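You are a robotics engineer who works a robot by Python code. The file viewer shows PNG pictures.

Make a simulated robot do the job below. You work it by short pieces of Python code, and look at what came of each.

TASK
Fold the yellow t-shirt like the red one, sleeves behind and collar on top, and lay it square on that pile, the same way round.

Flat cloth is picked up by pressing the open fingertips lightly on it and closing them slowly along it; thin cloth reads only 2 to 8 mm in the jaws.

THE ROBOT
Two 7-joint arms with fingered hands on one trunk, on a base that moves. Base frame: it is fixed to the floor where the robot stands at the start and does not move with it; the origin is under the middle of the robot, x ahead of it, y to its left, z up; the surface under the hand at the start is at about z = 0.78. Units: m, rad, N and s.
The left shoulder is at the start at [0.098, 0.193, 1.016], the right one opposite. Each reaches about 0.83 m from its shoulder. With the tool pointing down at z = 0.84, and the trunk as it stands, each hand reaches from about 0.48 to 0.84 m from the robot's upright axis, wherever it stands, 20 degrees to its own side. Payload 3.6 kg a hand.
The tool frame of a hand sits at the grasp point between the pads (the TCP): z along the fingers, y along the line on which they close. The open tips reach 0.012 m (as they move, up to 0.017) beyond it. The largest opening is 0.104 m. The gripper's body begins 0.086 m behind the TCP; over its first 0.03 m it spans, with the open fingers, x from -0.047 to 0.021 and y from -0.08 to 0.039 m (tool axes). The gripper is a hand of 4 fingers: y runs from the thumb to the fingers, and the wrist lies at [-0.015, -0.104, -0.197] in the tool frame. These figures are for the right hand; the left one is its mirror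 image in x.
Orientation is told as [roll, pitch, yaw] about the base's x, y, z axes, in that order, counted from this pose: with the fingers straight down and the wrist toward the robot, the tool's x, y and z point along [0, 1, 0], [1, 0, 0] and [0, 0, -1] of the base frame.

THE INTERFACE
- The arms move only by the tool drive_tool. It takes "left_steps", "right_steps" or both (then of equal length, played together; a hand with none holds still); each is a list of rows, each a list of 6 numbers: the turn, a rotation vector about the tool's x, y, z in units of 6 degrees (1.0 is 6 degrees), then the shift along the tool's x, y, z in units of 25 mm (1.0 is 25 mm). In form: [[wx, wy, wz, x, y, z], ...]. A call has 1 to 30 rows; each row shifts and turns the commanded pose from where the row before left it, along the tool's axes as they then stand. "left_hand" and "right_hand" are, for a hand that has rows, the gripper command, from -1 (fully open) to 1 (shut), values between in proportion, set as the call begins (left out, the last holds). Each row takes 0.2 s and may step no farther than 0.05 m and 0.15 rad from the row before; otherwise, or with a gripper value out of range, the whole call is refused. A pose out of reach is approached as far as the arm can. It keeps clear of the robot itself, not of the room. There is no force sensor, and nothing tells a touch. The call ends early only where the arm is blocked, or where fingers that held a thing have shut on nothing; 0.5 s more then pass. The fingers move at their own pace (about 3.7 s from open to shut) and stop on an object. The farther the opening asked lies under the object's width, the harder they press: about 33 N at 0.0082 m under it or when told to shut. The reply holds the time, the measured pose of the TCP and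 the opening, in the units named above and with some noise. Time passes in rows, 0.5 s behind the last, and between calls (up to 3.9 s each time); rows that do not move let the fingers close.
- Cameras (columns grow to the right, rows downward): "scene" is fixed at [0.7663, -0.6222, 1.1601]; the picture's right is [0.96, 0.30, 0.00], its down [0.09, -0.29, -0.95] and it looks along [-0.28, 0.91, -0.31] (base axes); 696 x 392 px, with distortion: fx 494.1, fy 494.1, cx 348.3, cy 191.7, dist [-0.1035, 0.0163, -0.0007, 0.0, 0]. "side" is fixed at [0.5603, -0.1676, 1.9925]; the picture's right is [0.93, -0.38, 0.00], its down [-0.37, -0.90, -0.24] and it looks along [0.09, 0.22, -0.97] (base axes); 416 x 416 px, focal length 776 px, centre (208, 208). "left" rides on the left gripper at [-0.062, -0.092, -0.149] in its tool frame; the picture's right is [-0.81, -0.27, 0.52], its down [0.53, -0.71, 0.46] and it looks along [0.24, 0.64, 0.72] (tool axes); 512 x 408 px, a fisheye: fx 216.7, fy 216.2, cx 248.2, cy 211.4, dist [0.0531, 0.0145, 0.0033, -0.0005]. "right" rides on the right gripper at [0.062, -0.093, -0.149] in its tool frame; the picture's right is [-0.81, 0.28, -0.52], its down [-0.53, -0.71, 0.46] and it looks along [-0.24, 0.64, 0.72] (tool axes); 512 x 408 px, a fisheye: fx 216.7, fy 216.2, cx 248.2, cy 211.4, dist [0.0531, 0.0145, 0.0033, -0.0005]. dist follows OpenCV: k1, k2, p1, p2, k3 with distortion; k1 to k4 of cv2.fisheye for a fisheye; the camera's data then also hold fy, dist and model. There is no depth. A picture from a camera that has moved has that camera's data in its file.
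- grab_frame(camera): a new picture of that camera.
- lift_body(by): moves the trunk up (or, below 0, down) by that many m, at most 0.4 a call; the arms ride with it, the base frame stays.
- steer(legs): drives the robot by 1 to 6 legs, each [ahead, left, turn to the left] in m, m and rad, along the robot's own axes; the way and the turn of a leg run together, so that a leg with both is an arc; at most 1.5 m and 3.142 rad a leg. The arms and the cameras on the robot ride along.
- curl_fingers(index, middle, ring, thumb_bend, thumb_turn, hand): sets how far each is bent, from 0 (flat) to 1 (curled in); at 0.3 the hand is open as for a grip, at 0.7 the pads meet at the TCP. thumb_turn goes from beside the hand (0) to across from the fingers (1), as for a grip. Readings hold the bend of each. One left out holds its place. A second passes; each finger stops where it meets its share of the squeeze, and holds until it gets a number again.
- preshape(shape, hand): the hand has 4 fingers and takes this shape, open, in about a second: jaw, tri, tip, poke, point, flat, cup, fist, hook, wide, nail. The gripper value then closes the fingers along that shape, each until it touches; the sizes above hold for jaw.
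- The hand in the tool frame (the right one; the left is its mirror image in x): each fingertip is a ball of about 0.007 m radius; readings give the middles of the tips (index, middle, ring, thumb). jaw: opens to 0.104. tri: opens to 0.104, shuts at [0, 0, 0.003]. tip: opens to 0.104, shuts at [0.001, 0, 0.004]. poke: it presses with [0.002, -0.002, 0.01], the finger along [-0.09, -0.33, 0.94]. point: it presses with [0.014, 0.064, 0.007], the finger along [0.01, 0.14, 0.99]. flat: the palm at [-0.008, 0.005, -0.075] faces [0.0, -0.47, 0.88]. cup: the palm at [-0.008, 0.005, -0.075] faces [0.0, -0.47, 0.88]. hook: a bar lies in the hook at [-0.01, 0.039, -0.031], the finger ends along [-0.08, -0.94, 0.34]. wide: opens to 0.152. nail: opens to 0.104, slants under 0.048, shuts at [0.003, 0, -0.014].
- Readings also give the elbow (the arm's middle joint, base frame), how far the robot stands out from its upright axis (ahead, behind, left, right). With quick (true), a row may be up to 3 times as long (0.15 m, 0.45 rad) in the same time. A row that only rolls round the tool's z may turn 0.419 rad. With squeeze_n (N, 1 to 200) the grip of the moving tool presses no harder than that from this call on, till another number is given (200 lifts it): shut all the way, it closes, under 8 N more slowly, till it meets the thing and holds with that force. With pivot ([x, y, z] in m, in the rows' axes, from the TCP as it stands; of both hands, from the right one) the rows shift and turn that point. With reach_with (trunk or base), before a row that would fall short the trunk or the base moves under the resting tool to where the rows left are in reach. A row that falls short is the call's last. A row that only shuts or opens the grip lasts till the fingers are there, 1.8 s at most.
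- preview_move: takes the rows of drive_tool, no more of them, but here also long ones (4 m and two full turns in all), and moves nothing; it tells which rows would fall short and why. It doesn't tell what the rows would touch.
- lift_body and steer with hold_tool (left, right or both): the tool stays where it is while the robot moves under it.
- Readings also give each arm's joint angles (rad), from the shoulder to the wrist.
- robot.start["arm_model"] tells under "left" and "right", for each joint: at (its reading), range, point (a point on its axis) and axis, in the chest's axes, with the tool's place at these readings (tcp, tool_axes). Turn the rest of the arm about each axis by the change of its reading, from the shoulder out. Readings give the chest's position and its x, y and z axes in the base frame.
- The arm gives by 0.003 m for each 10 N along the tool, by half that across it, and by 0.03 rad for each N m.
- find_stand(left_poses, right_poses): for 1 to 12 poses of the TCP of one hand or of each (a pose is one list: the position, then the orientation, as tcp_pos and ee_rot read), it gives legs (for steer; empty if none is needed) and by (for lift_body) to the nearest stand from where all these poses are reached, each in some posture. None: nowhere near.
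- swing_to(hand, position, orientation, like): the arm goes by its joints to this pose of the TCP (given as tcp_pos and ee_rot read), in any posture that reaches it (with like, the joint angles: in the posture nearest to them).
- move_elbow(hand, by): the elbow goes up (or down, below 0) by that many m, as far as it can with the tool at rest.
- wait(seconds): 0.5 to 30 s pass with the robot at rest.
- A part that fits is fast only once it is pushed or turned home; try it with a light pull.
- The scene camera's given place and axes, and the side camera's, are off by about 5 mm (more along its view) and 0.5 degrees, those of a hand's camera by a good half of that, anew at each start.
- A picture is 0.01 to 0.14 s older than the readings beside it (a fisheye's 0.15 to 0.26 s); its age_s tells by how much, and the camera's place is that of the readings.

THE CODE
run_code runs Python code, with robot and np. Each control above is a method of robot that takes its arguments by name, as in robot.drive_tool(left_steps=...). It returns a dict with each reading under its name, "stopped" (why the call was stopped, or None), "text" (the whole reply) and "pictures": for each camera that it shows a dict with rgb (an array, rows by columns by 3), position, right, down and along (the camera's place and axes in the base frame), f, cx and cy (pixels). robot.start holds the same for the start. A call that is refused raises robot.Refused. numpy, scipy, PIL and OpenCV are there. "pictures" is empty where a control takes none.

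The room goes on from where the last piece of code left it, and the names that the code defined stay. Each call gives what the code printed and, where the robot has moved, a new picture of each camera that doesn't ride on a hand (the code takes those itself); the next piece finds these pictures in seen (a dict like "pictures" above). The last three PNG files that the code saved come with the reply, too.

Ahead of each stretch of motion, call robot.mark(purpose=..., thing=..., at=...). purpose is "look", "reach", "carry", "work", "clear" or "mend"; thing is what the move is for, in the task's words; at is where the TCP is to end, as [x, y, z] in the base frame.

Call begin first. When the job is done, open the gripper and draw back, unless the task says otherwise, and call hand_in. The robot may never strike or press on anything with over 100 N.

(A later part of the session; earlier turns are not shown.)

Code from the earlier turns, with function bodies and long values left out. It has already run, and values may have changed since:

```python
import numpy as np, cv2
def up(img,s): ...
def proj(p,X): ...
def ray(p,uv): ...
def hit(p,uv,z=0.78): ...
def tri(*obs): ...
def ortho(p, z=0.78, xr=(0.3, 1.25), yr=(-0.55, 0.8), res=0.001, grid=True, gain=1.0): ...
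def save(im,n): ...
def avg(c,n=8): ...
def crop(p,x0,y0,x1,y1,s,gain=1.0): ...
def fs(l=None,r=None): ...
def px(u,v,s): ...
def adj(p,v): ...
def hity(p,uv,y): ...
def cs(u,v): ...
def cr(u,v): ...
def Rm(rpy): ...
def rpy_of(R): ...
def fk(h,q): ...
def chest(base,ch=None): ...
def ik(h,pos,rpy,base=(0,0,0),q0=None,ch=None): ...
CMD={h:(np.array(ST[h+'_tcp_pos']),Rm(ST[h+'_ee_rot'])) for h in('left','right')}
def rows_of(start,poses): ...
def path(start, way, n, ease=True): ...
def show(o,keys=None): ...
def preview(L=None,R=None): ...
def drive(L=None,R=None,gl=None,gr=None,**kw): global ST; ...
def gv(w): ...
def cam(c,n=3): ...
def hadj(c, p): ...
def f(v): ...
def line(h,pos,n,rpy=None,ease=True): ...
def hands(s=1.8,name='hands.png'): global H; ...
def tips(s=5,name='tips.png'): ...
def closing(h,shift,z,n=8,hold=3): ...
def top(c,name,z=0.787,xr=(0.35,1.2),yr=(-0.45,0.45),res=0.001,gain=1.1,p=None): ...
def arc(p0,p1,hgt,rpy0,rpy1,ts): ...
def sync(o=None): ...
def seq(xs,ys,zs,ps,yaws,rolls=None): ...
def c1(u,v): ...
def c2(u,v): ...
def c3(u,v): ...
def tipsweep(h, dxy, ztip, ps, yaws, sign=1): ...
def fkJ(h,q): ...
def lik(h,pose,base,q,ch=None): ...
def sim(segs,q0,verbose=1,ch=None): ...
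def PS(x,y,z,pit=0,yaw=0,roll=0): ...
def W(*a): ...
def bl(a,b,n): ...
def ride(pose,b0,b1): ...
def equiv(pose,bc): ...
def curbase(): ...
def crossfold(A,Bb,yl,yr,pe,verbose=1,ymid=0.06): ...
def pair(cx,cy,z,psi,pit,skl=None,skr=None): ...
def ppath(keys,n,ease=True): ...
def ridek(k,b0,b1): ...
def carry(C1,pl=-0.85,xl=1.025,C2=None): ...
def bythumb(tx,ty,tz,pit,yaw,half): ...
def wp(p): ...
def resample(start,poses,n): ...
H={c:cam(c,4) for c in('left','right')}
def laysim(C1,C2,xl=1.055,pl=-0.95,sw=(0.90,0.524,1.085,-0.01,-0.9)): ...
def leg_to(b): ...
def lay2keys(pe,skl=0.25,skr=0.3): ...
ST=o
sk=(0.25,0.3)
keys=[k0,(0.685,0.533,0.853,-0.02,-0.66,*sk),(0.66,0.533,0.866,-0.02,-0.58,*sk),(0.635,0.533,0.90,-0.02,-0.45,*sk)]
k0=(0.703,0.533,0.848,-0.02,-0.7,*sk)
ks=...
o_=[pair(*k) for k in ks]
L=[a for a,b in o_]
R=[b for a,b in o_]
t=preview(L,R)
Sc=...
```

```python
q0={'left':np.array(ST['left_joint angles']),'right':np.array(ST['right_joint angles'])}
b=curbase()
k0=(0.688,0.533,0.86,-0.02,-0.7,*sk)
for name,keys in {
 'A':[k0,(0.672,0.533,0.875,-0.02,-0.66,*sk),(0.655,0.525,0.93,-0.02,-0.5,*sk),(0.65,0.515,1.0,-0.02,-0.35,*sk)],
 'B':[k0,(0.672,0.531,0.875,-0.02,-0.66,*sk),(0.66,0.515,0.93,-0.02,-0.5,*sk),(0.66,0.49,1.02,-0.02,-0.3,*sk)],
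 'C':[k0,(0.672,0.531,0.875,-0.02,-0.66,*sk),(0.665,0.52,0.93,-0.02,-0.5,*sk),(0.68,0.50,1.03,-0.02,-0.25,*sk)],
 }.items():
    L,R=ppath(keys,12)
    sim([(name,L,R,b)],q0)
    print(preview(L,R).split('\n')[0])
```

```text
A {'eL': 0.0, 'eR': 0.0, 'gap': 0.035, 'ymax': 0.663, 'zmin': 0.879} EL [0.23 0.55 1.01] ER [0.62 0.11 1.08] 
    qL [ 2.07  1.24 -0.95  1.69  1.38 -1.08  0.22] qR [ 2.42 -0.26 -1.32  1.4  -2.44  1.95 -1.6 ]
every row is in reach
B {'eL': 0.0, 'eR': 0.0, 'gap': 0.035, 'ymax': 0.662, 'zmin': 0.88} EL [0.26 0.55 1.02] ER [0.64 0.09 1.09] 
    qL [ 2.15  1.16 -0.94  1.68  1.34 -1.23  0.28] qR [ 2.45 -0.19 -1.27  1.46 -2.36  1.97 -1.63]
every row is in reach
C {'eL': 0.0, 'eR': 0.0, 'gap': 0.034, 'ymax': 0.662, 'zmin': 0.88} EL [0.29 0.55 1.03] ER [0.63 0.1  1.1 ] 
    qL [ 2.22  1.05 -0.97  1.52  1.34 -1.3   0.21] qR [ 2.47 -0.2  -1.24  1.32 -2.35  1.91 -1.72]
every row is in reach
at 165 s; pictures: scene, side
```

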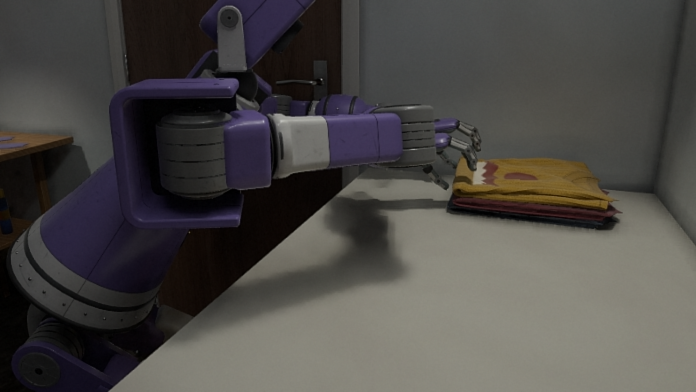

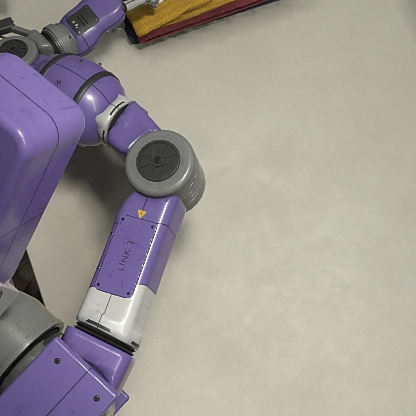

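```python
keys=[k0,(0.672,0.531,0.875,-0.02,-0.66,*sk),(0.66,0.515,0.93,-0.02,-0.5,*sk),(0.66,0.495,1.01,-0.02,-0.3,*sk)]
L,R=ppath(keys,11)
t=preview(L,R); print(t)
if 'every row' in t:
    robot.mark(purpose='clear',thing='yellow t-shirt',at=[0.66,0.495,1.01])
    o=drive(L,R,gl=-1,gr=-1); show(o)
    Sc=cam('scene')
    save(crop(Sc,420,100,660,250,6,1.9),'a.png')
    hands()
    ims=[ortho(H[c],0.84,(0.6,1.15),(0.3,0.76),0.0006,gain=1.4) for c in('left','right')]
    save(np.hstack(ims),'o.png')
```

```text
every row is in reach
left fingertips at the last pose, as now bent (base frame): [[0.696, 0.589, 1.016], [0.693, 0.606, 1.017], [0.688, 0.622, 1.02], [0.629, 0.579, 0.997]]
right fingertips at the last pose, as now bent (base frame): [[0.69, 0.418, 1.016], [0.695, 0.402, 1.016], [0.698, 0.385, 1.02], [0.627, 0.394, 0.996]]
stopped : None
clock : 167.5
left_tcp_pos : [0.6611, 0.5863, 1.0105]
left_ee_rot : [-0.004, -0.3, 0.23]
left_grip_width : 0.1015
left_fingertips : [[-0.0047, 0.0578, 0.0028], [0.0109, 0.0589, 0.0045], [0.0279, 0.0588, 0.0004], [-0.0002, -0.06, 0.0019]]
left_elbow : [0.254, 0.552, 1.022]
right_tcp_pos : [0.6583, 0.4032, 1.0098]
right_ee_rot : [-0.002, -0.297, 0.284]
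right_grip_width : 0.0969
right_fingertips : [[0.0065, 0.0569, 0.0038], [-0.0113, 0.0591, 0.0039], [-0.0289, 0.0591, -0.0002], [-0.0003, -0.0586, 0.0009]]
right_elbow : [0.626, 0.08, 1.149]
robot x, y, heading : [0.239, 0.0201, 0.451]
chest position : [0.3154, 0.058, 1.0289]
at 171 s; pictures: scene, side, a.png, hands.png, o.png
```

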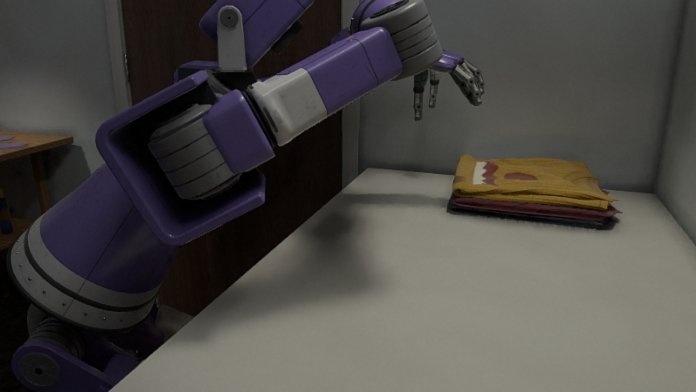

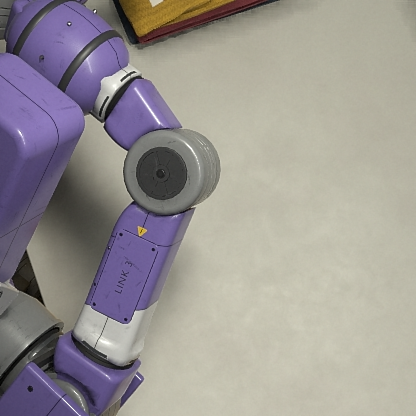

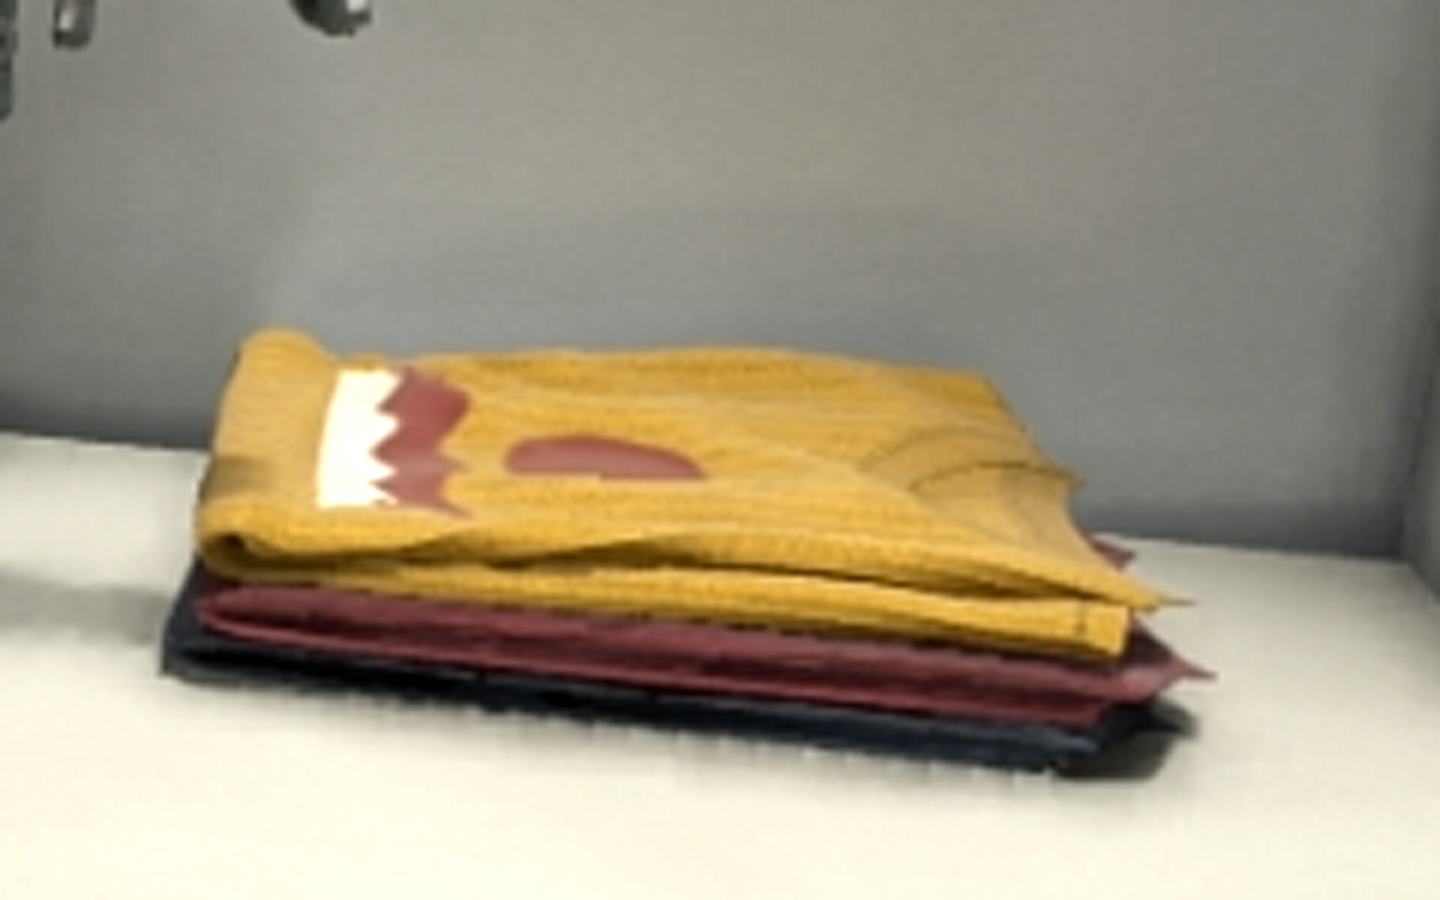

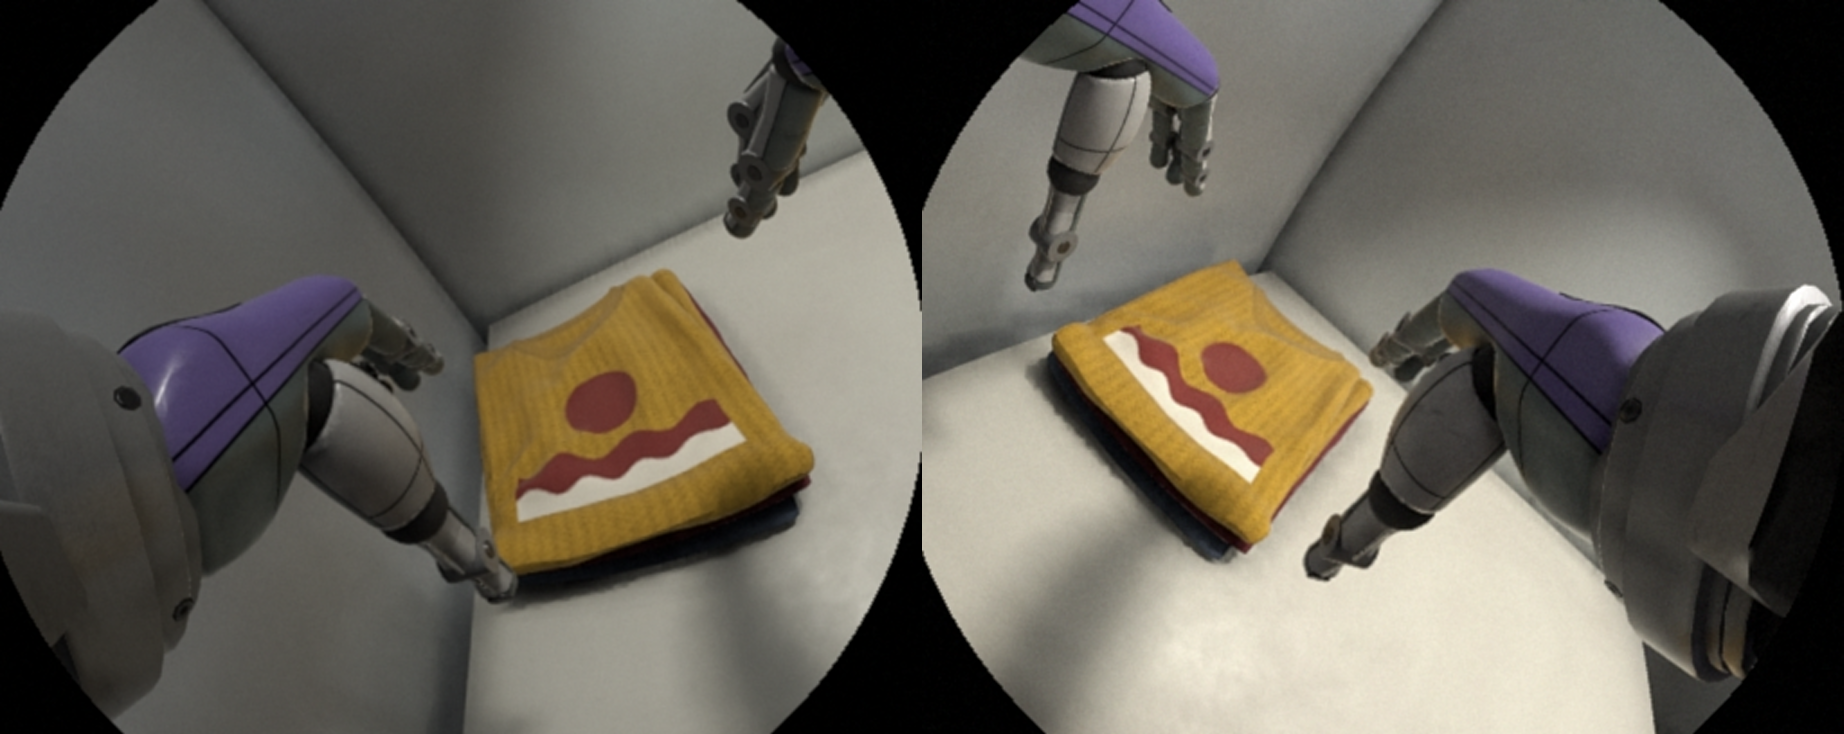

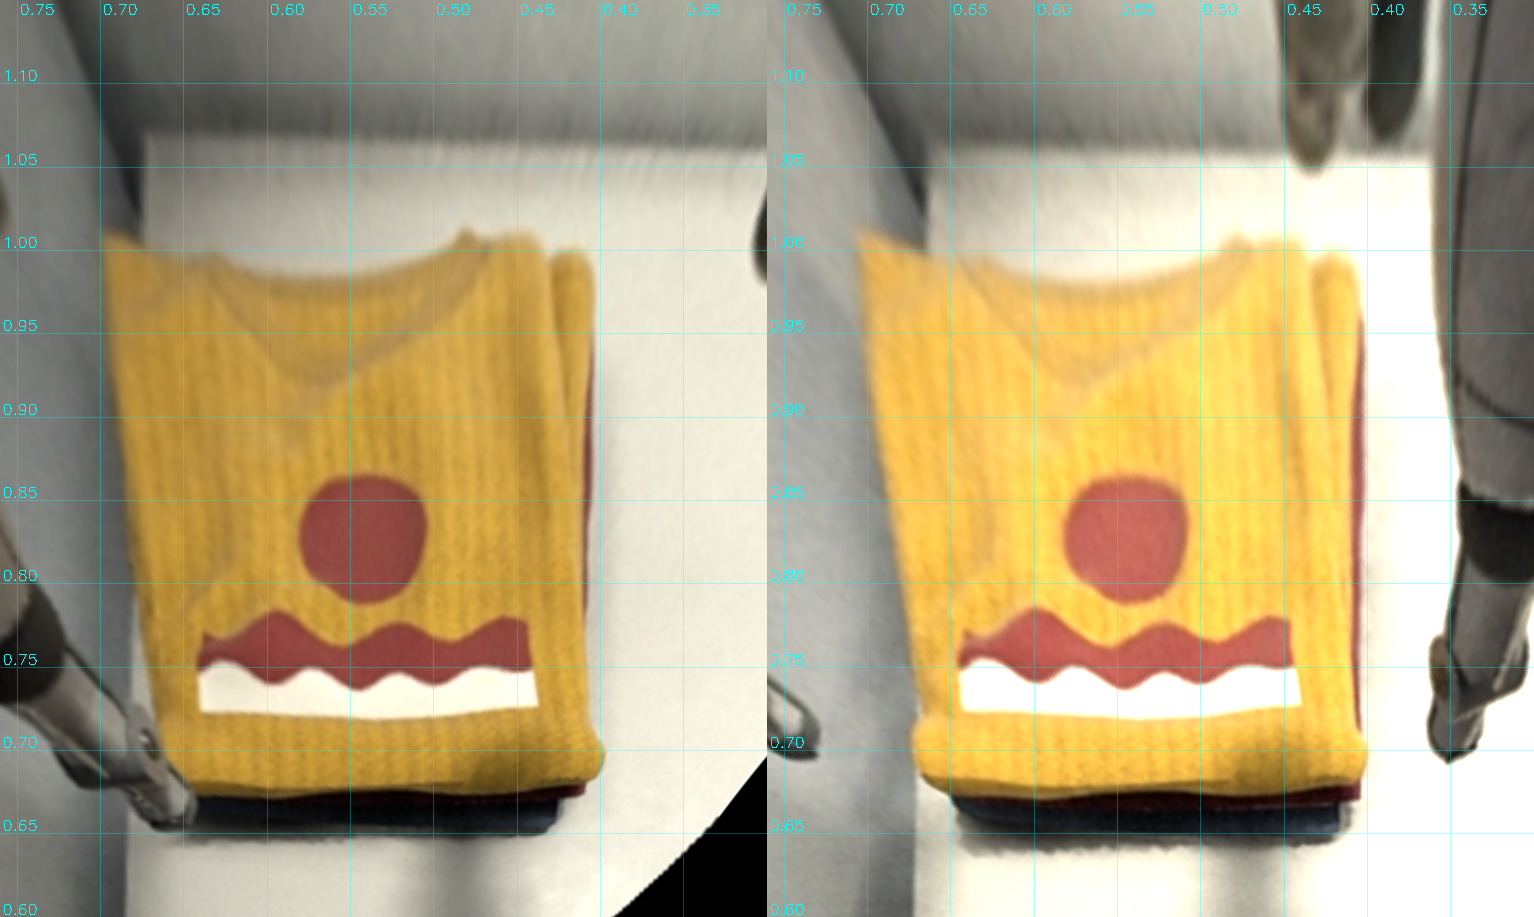

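```python
Sc=cam('scene',6); H={c:cam(c,5) for c in('left','right')}
save(crop(H['left'],250,135,470,345,6,1.5),'l.png')
save(crop(H['right'],55,130,275,330,6,1.3),'r.png')
save(crop(Sc,530,140,640,235,12,1.9),'s.png')
```

```text
at 178 s; pictures: l.png, r.png, s.png
```

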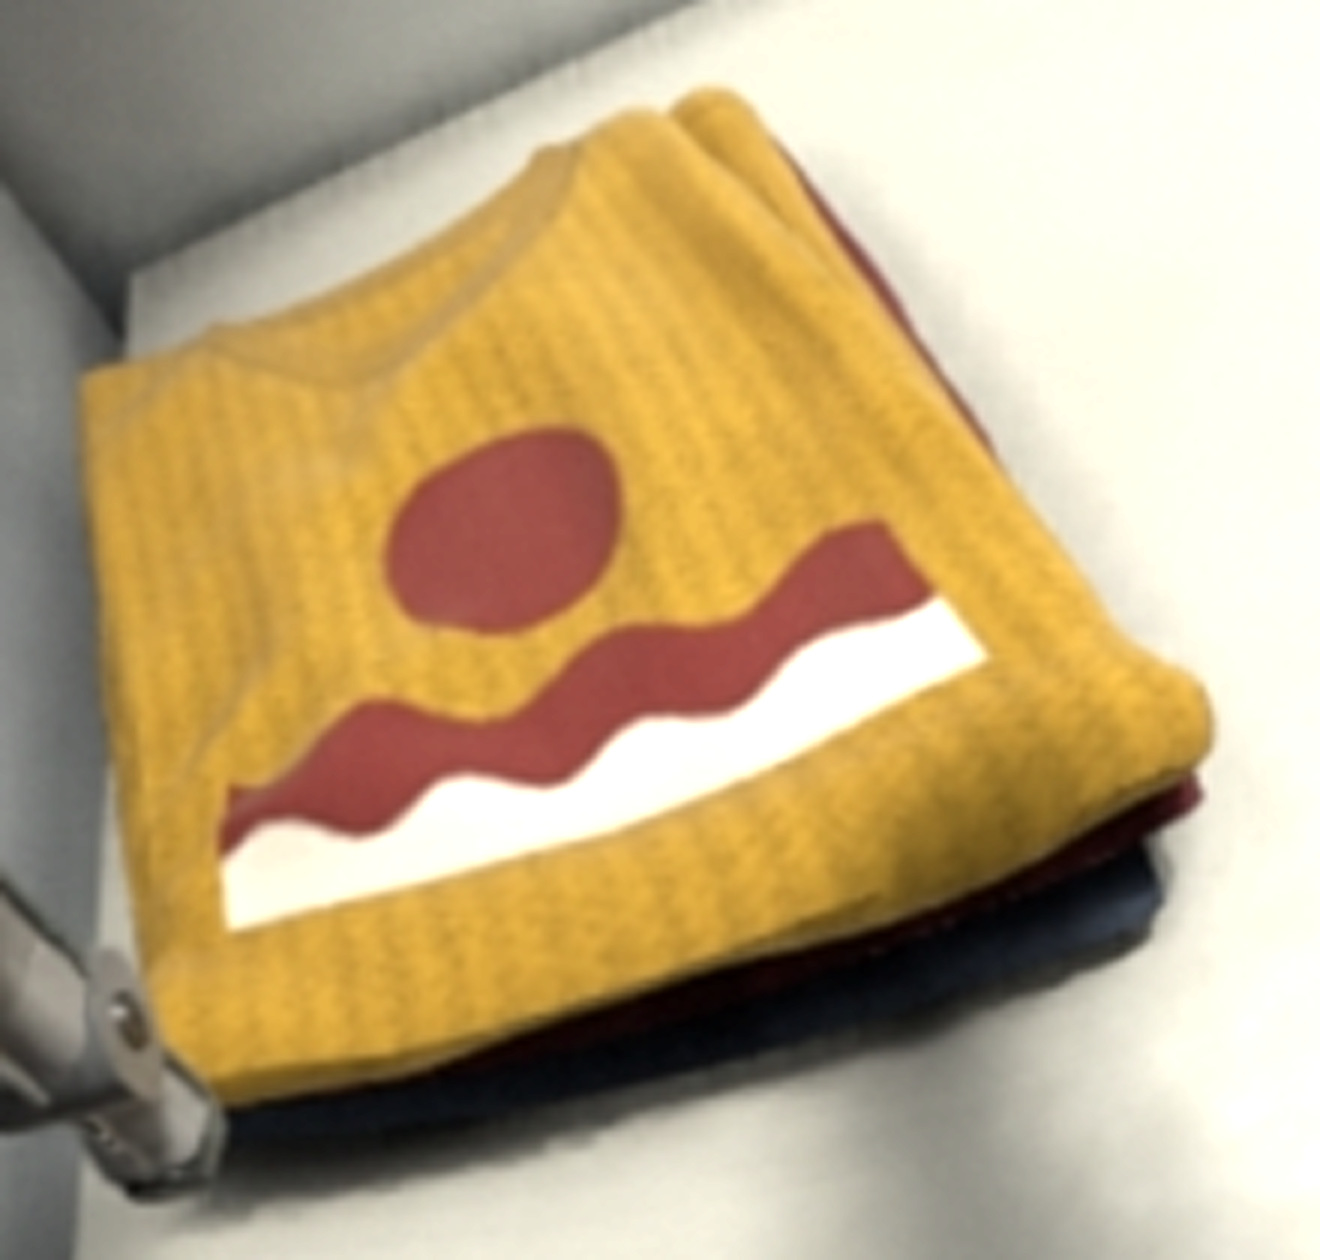

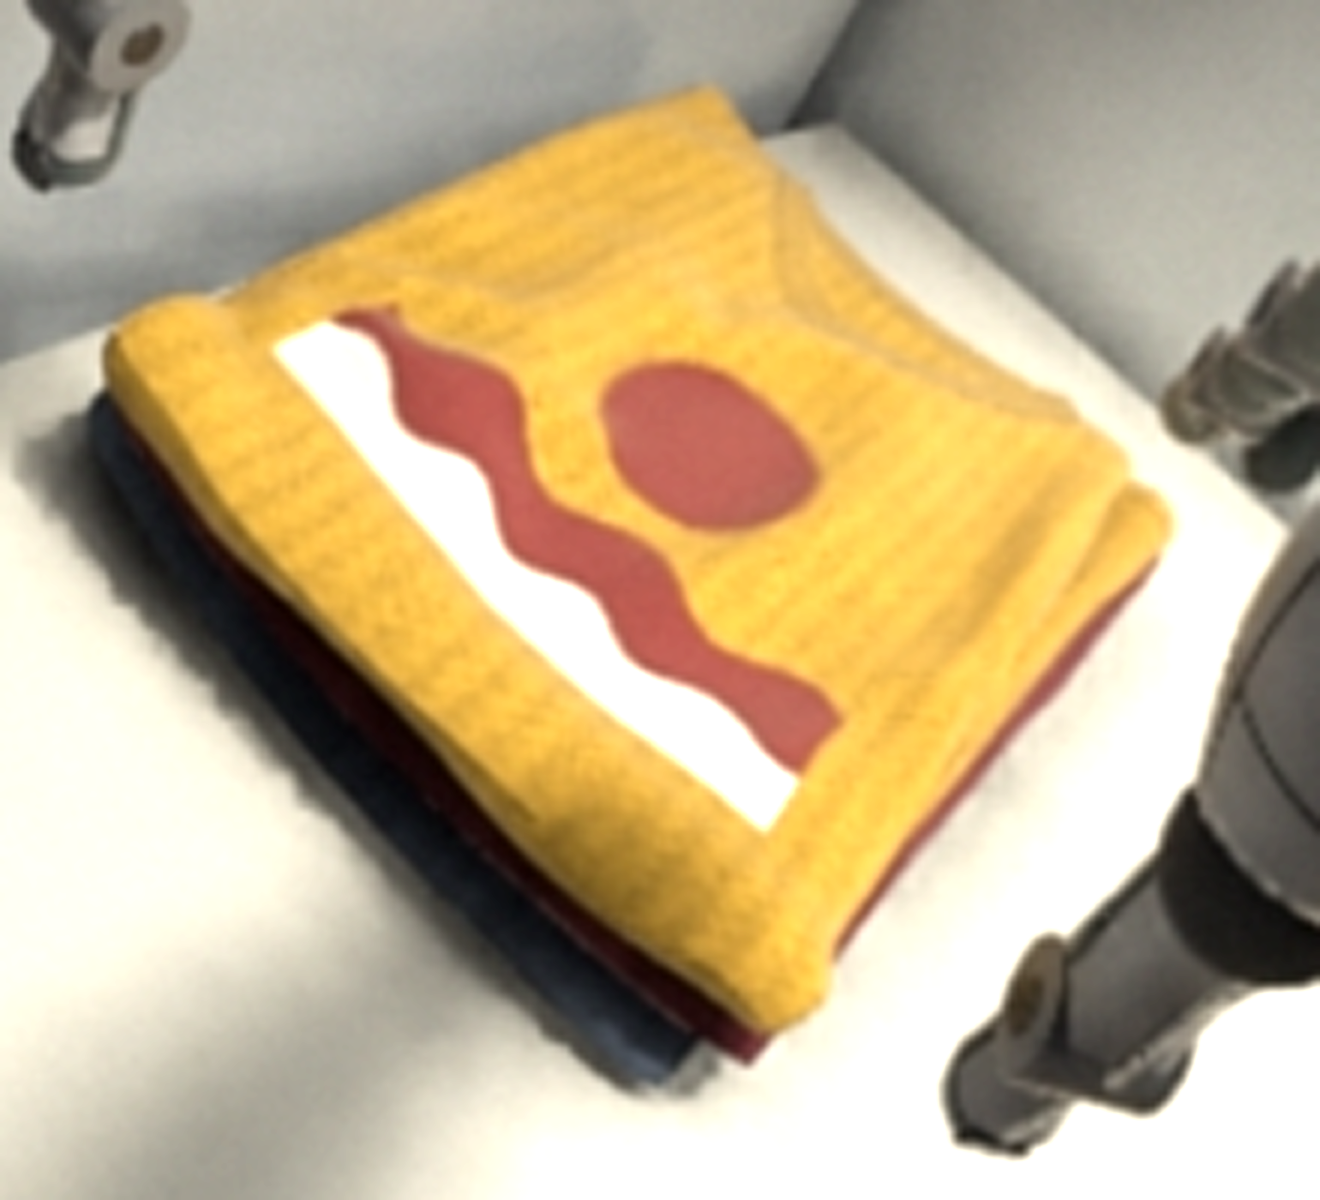

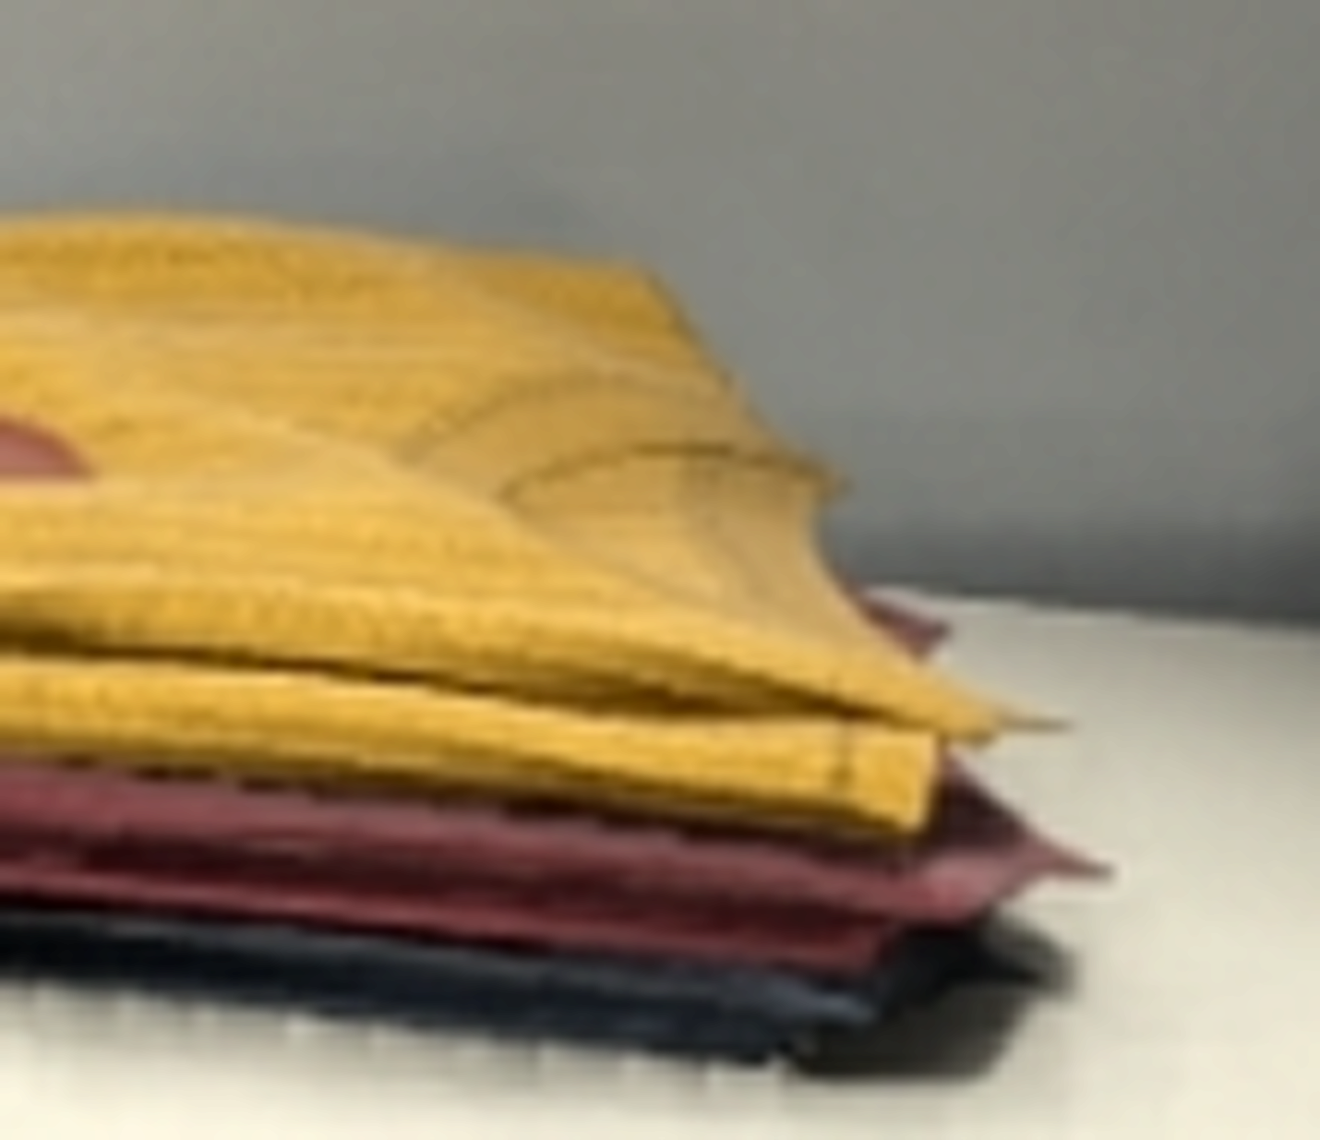

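```python
l=lambda u,v:(H['left'],px(u,v,6)+[250,135])
r=lambda u,v:(H['right'],px(u,v,6)+[55,130])
s=lambda u,v:(Sc,px(u,v,12)+[530,140])
s6=lambda u,v:(Sc,px(u,v,6)+[420,100])
P={'left shoulder':(l(82,378),r(712,88),s(645,268)),
 'left collar tip':(l(215,325),r(806,185),s(848,485)),
 'right collar tip':(l(542,145),r(1072,398),s(1070,725)),
 'right shoulder':(l(645,108),r(1125,460),s(985,735)),
 'hem right':(l(725,88),r(1168,505),s(935,770)),
 'print left':(l(230,932),r(272,348),s6(340,372)),
 'print right':(l(988,658),r(765,832),s6(318,505)),
 'sun':(l(503,530),r(710,447),s6(605,458)),
 'fold right':(l(1210,725),r(805,1005),s6(215,535)),
 'red fold right':(l(1203,797),r(752,1062),s6(198,615)),
 }
for k,v in P.items():
    X,e=tri(*v); print(k,np.round(X,3),e)
print('red tips',hity(*s(1112,872),0.535-0.085),hity(*s(950,630),0.535+0.085))
```

```text
left shoulder [0.982 0.688 0.856] [array([-0.4, -0.1]), array([ 0.5, -0.4]), array([-0.5,  0.8])]
left collar tip [1.02  0.639 0.827] [array([-0.6,  0. ]), array([0.4, 0.3]), array([-0.3,  0.3])]
right collar tip [1.031 0.479 0.829] [array([-0.3, -0.1]), array([0.2, 0.1]), array([-0.2,  0.3])]
right shoulder [1.008 0.439 0.838] [array([-1. ,  0.5]), array([1. , 0.3]), array([-0.5,  0.3])]
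hem right [0.994 0.41  0.841] [array([-1.8,  0.2]), array([0.9, 1.3]), array([-0.4, -0.1])]
print left [0.718 0.635 0.849] [array([-0.2, -0.3]), array([ 0.1, -0.1]), array([-0.3,  0.2])]
print right [0.722 0.439 0.848] [array([-0.2, -0.1]), array([0.1, 0.1]), array([-0.1,  0.1])]
sun [0.824 0.542 0.845] [array([-0.2, -0.7]), array([ 0.3, -0.7]), array([-0.9,  0.9])]
fold right [0.689 0.403 0.845] [array([-1.1, -1.4]), array([-0.7,  1.6]), array([ 0. , -0.2])]
red fold right [0.685 0.402 0.815] [array([-0.3, -0.1]), array([-0.2,  0.8]), array([ 0.3, -0.2])]
red tips [1.03597972 0.45       0.81244657] [1.04011314 0.62       0.80474071]
at 178 s; pictures: none, as the robot has not moved
```

Request:
hand_in()

```text
Handed in.
```

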